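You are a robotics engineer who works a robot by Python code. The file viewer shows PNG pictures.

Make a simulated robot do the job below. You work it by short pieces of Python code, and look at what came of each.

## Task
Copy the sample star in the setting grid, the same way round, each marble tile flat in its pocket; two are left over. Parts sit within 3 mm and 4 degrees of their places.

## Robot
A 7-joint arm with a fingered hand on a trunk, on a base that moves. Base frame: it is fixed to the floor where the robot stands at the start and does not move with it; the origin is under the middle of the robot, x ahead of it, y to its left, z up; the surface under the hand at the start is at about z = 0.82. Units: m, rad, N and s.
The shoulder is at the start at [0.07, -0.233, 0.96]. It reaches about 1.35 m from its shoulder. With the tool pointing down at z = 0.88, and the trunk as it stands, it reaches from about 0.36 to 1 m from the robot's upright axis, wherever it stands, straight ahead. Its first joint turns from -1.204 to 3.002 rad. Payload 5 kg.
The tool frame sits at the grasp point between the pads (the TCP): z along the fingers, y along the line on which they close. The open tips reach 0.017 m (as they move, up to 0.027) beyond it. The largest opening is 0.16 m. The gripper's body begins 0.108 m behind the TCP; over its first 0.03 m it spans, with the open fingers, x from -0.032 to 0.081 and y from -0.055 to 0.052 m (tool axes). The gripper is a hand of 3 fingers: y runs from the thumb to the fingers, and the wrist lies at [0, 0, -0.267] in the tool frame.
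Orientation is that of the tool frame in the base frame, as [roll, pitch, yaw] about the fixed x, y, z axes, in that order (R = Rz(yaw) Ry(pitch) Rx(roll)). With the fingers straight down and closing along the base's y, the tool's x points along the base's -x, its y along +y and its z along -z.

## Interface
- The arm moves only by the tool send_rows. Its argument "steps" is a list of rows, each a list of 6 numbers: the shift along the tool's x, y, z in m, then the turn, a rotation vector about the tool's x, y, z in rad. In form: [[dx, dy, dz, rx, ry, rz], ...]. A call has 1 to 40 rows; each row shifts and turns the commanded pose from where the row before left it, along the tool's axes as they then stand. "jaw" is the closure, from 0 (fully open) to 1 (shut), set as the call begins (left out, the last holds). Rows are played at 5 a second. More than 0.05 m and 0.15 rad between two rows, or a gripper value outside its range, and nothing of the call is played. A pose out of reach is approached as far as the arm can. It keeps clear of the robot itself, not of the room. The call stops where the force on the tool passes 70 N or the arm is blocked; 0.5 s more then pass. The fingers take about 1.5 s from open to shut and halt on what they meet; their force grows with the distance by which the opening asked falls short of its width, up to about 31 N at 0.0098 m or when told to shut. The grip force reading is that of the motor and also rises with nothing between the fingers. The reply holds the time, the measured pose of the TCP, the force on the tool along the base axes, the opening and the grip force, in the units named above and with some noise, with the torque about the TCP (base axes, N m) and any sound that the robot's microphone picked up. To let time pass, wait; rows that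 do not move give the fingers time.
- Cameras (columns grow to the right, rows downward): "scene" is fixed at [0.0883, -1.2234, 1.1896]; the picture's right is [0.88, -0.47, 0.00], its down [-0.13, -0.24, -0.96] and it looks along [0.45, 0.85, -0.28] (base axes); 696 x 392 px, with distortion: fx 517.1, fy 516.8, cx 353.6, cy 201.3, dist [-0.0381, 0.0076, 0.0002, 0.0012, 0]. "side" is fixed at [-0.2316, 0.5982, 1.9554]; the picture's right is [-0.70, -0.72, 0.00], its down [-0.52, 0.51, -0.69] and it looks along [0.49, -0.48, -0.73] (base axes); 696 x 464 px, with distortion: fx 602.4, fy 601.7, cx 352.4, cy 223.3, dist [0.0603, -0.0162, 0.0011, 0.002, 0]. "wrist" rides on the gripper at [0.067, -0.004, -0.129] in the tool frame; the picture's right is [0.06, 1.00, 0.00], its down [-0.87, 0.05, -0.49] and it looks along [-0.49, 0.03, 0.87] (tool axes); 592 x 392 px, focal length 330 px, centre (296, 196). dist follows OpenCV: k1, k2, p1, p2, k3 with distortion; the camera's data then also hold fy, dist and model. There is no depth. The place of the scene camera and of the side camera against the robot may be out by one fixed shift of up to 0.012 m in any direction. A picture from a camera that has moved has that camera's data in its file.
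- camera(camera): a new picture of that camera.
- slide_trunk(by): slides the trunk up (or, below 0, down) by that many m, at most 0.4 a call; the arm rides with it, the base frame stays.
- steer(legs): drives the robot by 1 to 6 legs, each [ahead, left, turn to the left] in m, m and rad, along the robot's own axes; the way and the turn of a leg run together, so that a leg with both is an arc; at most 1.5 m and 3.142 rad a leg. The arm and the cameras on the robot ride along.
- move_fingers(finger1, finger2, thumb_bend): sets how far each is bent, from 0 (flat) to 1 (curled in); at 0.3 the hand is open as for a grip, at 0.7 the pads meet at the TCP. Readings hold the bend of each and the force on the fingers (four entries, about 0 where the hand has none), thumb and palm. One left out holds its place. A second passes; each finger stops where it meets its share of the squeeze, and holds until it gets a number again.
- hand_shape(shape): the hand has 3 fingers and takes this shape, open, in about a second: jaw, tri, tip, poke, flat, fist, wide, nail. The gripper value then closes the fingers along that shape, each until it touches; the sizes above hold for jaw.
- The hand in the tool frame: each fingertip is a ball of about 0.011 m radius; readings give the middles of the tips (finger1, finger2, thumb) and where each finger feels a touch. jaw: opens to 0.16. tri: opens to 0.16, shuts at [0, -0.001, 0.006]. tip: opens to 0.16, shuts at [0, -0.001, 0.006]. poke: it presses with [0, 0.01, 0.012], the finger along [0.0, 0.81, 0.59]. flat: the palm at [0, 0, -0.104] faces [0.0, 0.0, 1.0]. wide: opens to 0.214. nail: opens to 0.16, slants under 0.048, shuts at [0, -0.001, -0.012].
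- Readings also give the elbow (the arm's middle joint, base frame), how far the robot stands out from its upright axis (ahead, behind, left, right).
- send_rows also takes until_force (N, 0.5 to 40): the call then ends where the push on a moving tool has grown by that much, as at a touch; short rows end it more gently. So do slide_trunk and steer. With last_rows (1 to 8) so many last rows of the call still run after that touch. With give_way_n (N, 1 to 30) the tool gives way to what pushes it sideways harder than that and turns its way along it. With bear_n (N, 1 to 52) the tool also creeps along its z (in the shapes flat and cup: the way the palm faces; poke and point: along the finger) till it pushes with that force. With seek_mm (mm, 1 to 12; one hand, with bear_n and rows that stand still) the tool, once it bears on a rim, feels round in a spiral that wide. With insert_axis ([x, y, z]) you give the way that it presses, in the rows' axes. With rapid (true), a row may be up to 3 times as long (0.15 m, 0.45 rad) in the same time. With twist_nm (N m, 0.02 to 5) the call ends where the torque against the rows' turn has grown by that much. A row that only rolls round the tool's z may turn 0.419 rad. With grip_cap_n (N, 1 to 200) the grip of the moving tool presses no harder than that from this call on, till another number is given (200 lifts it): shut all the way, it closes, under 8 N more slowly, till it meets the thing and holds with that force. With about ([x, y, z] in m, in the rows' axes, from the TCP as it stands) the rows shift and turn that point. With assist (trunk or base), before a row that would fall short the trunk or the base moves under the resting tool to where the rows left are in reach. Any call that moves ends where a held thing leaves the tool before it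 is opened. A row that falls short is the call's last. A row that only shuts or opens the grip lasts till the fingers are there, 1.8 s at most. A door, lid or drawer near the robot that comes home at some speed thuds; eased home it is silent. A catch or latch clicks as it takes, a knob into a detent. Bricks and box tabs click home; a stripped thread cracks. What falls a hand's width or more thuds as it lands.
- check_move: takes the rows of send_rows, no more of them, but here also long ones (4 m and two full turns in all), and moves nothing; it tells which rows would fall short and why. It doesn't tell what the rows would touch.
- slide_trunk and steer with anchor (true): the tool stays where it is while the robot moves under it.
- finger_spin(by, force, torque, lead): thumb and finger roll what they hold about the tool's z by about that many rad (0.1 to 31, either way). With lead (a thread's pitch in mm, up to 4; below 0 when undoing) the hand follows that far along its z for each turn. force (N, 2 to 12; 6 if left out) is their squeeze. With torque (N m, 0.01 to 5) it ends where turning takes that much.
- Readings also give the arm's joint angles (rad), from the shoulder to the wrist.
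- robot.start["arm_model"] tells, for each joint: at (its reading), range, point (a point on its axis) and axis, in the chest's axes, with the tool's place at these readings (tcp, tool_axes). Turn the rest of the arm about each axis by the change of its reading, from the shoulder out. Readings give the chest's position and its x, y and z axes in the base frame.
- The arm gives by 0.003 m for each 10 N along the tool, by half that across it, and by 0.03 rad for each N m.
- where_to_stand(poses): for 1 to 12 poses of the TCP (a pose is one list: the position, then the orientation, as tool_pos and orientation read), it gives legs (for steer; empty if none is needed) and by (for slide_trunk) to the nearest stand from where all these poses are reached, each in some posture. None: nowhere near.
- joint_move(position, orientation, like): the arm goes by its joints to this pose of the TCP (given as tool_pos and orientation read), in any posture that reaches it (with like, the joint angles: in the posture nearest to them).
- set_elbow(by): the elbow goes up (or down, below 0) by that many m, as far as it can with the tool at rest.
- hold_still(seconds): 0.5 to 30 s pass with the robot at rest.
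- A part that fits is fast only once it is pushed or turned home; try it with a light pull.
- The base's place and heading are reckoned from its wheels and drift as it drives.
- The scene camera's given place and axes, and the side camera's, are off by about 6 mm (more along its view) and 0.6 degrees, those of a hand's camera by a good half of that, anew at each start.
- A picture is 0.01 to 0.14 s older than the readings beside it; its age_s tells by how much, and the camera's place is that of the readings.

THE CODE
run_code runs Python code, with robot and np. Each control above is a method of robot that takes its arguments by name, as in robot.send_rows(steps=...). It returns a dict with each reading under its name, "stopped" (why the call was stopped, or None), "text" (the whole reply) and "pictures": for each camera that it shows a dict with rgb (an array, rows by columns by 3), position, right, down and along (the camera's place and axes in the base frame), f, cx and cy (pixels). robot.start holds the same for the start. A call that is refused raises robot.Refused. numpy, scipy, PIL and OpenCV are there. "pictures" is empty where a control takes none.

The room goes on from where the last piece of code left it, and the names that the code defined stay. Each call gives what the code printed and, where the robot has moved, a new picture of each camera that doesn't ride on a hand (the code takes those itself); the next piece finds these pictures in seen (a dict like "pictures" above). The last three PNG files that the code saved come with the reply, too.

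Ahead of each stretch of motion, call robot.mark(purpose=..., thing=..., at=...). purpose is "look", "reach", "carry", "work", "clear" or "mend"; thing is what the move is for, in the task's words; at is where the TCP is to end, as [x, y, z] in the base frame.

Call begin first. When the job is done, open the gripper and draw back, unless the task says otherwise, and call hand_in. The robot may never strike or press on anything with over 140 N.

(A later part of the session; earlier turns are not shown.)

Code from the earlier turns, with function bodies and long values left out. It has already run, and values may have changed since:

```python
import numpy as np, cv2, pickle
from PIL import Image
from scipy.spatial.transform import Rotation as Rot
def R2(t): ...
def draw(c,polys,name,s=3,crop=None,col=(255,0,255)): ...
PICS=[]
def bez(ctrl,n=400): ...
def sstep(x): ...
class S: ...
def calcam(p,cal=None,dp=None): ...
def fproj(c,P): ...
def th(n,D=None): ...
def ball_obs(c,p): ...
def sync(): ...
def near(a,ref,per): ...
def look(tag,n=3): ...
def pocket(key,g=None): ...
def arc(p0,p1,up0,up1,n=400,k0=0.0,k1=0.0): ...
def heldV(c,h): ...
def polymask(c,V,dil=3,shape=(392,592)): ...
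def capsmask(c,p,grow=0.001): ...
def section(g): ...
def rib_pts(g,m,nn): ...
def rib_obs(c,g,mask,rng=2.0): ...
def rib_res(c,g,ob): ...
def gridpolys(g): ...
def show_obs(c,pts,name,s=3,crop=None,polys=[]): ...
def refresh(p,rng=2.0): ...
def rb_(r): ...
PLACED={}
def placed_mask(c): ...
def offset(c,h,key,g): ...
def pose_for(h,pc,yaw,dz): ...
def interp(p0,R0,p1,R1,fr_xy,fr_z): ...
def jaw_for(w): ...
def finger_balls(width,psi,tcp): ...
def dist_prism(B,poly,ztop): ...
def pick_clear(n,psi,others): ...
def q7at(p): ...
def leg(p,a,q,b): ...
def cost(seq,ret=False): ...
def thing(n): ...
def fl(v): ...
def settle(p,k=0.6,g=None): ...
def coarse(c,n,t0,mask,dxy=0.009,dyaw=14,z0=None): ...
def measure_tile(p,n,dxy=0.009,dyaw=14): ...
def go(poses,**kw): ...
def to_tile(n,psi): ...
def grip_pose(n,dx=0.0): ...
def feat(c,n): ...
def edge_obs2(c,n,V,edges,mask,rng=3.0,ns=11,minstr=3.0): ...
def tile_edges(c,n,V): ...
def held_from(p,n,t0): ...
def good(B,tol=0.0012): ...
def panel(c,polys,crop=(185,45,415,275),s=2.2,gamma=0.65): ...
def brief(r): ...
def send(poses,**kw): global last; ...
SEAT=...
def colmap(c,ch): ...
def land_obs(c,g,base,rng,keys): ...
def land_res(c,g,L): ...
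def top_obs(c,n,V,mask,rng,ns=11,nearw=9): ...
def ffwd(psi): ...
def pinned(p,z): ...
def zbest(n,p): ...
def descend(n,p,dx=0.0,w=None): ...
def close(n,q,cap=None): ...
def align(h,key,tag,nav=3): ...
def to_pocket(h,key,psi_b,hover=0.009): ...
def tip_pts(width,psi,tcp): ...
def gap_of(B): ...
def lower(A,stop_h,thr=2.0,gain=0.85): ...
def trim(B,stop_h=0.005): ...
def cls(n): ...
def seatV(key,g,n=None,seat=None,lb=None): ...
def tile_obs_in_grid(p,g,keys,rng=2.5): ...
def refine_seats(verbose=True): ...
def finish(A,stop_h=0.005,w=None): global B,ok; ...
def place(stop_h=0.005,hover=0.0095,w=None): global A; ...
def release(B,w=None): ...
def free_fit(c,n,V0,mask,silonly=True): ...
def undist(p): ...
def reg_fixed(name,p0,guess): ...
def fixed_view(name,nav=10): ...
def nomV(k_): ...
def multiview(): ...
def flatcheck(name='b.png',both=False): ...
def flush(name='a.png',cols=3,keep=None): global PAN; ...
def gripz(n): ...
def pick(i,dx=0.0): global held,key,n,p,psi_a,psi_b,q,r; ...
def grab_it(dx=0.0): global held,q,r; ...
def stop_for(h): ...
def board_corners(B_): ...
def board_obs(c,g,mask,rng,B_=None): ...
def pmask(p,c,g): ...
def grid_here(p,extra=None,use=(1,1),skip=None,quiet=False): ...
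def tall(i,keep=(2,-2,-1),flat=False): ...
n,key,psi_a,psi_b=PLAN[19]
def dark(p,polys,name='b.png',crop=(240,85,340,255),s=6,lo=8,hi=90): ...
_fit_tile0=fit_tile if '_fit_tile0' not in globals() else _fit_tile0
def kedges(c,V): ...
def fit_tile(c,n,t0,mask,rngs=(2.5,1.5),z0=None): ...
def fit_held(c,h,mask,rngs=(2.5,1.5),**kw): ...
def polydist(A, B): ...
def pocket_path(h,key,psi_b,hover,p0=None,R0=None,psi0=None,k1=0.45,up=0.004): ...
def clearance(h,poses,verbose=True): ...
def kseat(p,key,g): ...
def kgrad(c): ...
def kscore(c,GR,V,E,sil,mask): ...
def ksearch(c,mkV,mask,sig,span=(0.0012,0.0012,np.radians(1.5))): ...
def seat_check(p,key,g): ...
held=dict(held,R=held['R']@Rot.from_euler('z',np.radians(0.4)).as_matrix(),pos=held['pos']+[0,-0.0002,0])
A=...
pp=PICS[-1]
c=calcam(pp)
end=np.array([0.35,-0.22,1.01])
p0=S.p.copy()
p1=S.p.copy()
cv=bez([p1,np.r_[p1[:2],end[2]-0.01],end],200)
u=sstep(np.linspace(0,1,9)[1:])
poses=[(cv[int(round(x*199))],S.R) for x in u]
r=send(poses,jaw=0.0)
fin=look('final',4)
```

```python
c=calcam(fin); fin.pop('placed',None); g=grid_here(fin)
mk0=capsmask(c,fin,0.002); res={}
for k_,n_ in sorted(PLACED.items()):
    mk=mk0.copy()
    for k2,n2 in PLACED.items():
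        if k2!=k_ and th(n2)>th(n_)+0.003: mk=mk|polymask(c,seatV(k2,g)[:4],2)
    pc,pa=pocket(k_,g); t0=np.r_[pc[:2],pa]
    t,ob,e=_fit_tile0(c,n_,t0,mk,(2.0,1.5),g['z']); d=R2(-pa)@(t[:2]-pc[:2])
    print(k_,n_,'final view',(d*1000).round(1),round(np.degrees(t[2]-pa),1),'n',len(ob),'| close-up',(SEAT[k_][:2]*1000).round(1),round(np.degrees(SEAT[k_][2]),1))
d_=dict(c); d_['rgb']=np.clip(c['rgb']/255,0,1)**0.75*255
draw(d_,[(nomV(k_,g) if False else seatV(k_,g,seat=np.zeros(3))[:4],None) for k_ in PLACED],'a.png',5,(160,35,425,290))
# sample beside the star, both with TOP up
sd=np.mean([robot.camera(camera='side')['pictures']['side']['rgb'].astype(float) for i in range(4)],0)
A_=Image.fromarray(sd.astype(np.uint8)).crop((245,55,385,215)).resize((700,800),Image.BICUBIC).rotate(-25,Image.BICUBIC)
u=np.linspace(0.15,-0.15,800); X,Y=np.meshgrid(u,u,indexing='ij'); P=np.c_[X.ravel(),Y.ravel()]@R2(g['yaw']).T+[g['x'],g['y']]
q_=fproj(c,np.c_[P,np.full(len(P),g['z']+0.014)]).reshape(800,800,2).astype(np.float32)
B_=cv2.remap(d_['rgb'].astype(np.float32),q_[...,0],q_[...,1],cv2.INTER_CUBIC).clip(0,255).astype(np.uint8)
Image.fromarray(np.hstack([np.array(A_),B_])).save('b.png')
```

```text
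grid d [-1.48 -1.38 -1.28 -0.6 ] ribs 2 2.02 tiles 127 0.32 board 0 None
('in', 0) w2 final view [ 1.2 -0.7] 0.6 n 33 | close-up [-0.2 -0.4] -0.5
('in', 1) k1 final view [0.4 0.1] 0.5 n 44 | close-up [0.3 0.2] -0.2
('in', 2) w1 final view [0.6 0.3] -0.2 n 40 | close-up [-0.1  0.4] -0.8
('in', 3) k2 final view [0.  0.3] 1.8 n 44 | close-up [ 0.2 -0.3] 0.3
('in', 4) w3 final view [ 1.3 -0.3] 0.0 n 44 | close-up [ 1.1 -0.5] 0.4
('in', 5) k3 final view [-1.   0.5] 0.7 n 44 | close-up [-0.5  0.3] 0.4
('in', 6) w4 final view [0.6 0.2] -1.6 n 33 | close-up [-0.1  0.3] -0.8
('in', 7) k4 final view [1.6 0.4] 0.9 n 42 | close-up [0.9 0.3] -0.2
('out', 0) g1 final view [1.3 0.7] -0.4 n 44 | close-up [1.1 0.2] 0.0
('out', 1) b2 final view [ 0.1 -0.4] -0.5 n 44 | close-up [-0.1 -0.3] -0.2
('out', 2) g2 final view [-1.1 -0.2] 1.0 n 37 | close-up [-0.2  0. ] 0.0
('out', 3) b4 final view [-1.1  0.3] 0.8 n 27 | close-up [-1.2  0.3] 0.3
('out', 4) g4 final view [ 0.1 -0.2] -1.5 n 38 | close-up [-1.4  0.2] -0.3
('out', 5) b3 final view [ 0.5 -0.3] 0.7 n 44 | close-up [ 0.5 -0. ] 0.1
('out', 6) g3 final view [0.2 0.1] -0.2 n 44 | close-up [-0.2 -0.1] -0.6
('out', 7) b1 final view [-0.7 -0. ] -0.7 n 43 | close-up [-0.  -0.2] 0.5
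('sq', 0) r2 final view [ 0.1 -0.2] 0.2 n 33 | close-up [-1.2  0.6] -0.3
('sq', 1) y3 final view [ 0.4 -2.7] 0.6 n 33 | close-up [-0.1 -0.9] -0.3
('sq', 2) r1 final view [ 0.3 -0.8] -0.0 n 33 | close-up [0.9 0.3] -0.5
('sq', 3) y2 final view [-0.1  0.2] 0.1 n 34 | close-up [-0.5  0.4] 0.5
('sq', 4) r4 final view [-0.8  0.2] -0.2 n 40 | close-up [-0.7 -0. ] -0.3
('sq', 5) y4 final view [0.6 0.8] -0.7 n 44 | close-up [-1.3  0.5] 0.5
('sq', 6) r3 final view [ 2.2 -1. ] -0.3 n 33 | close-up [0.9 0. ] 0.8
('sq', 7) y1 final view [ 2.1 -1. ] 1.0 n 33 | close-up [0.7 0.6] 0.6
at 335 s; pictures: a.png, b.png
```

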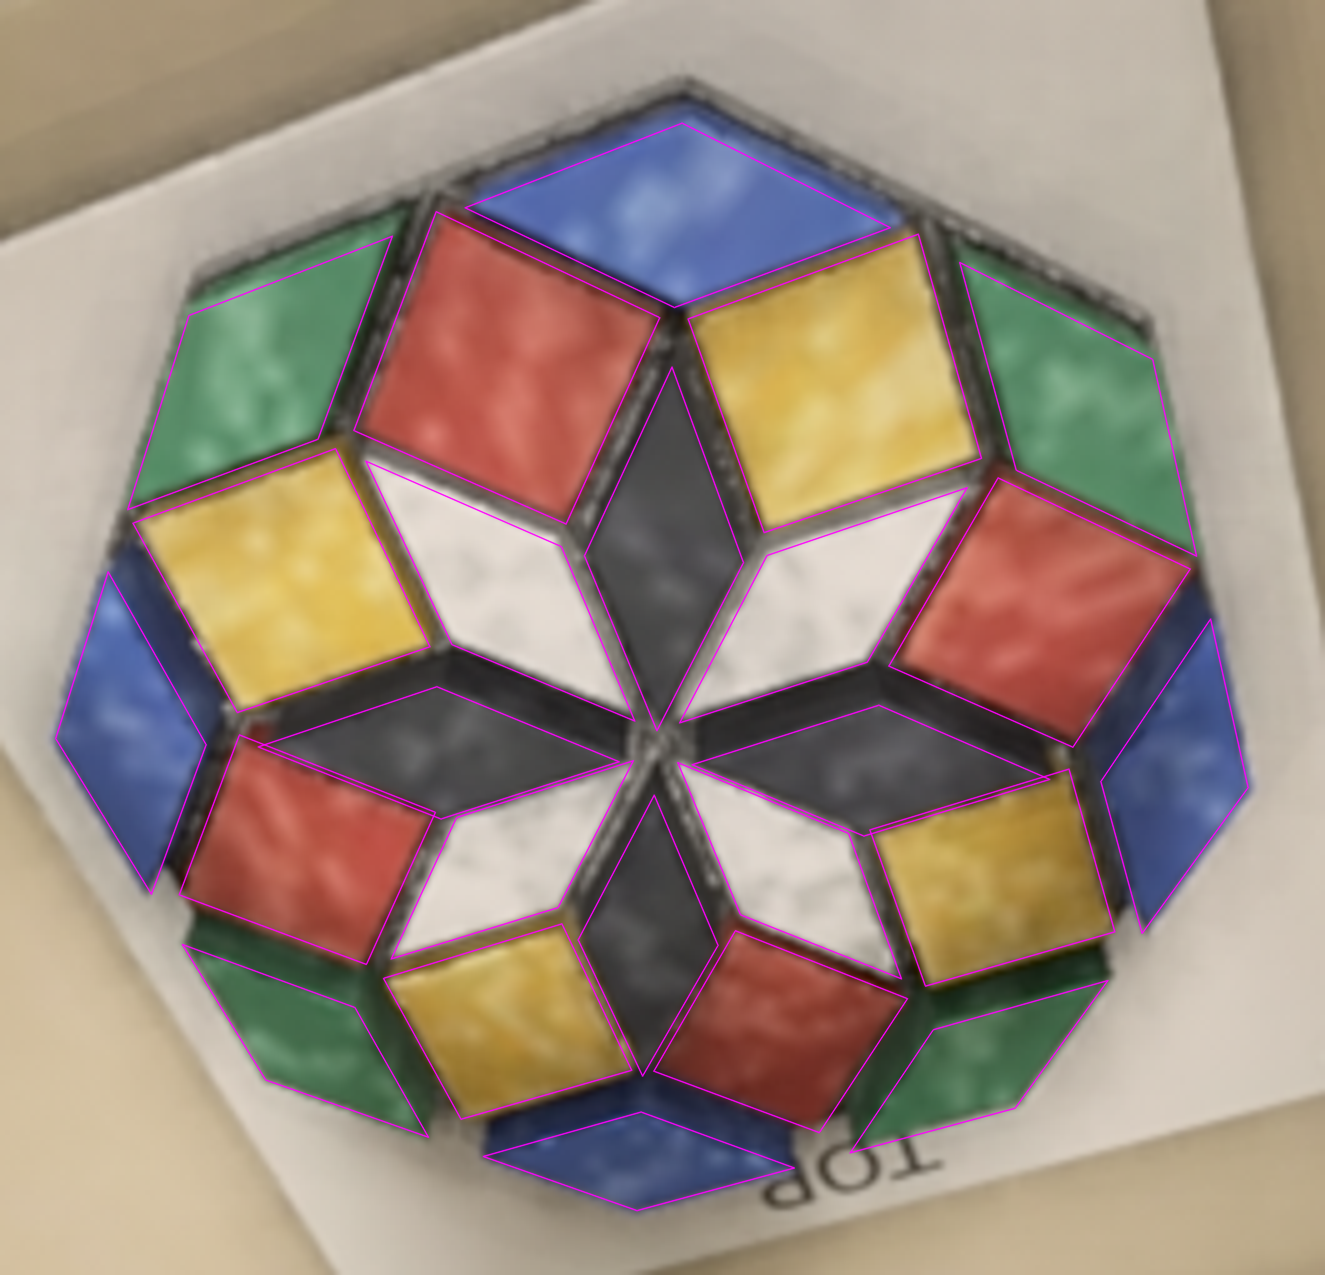

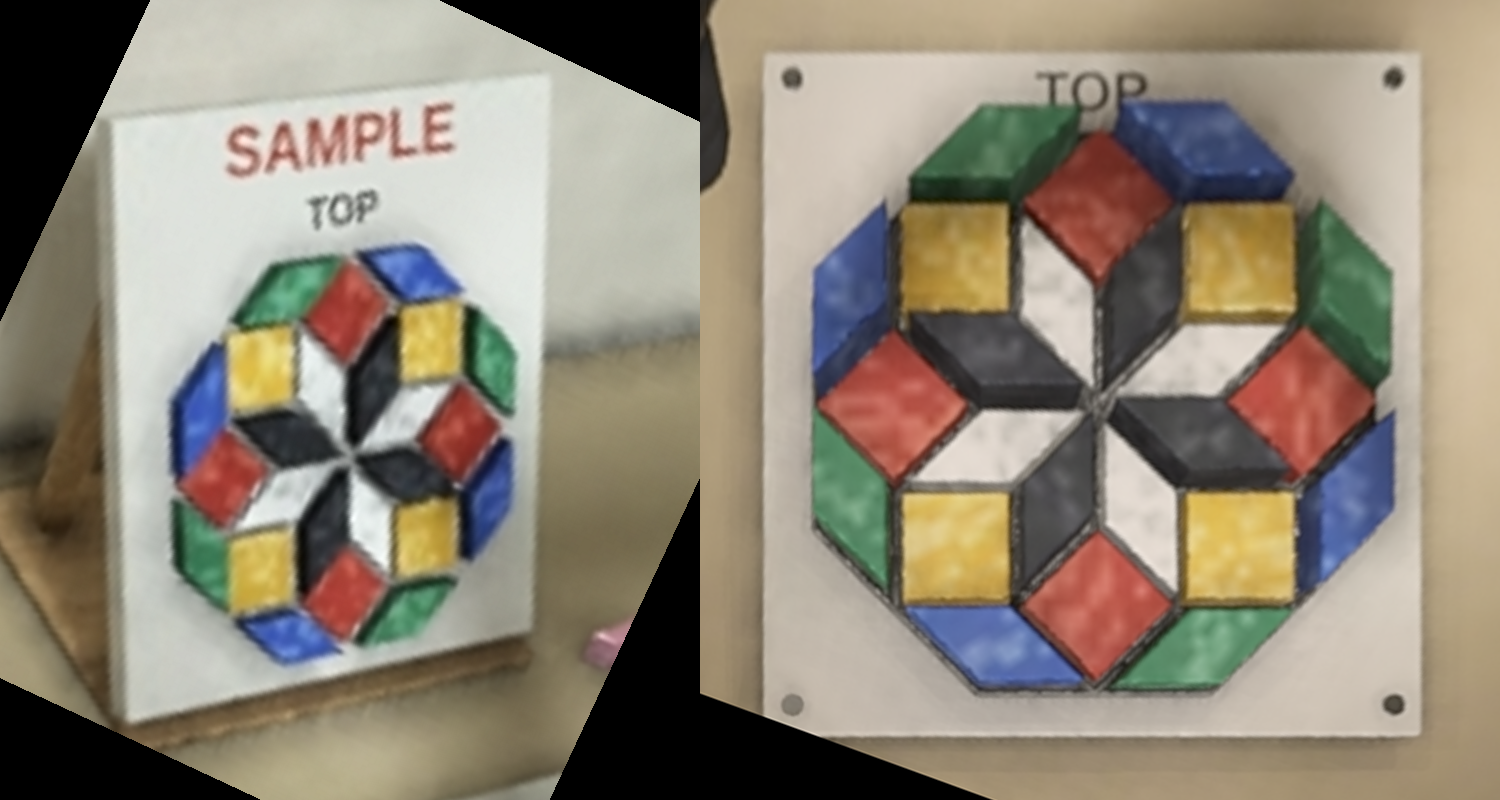

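Request:
hand_in()

```text
Handed in.
```

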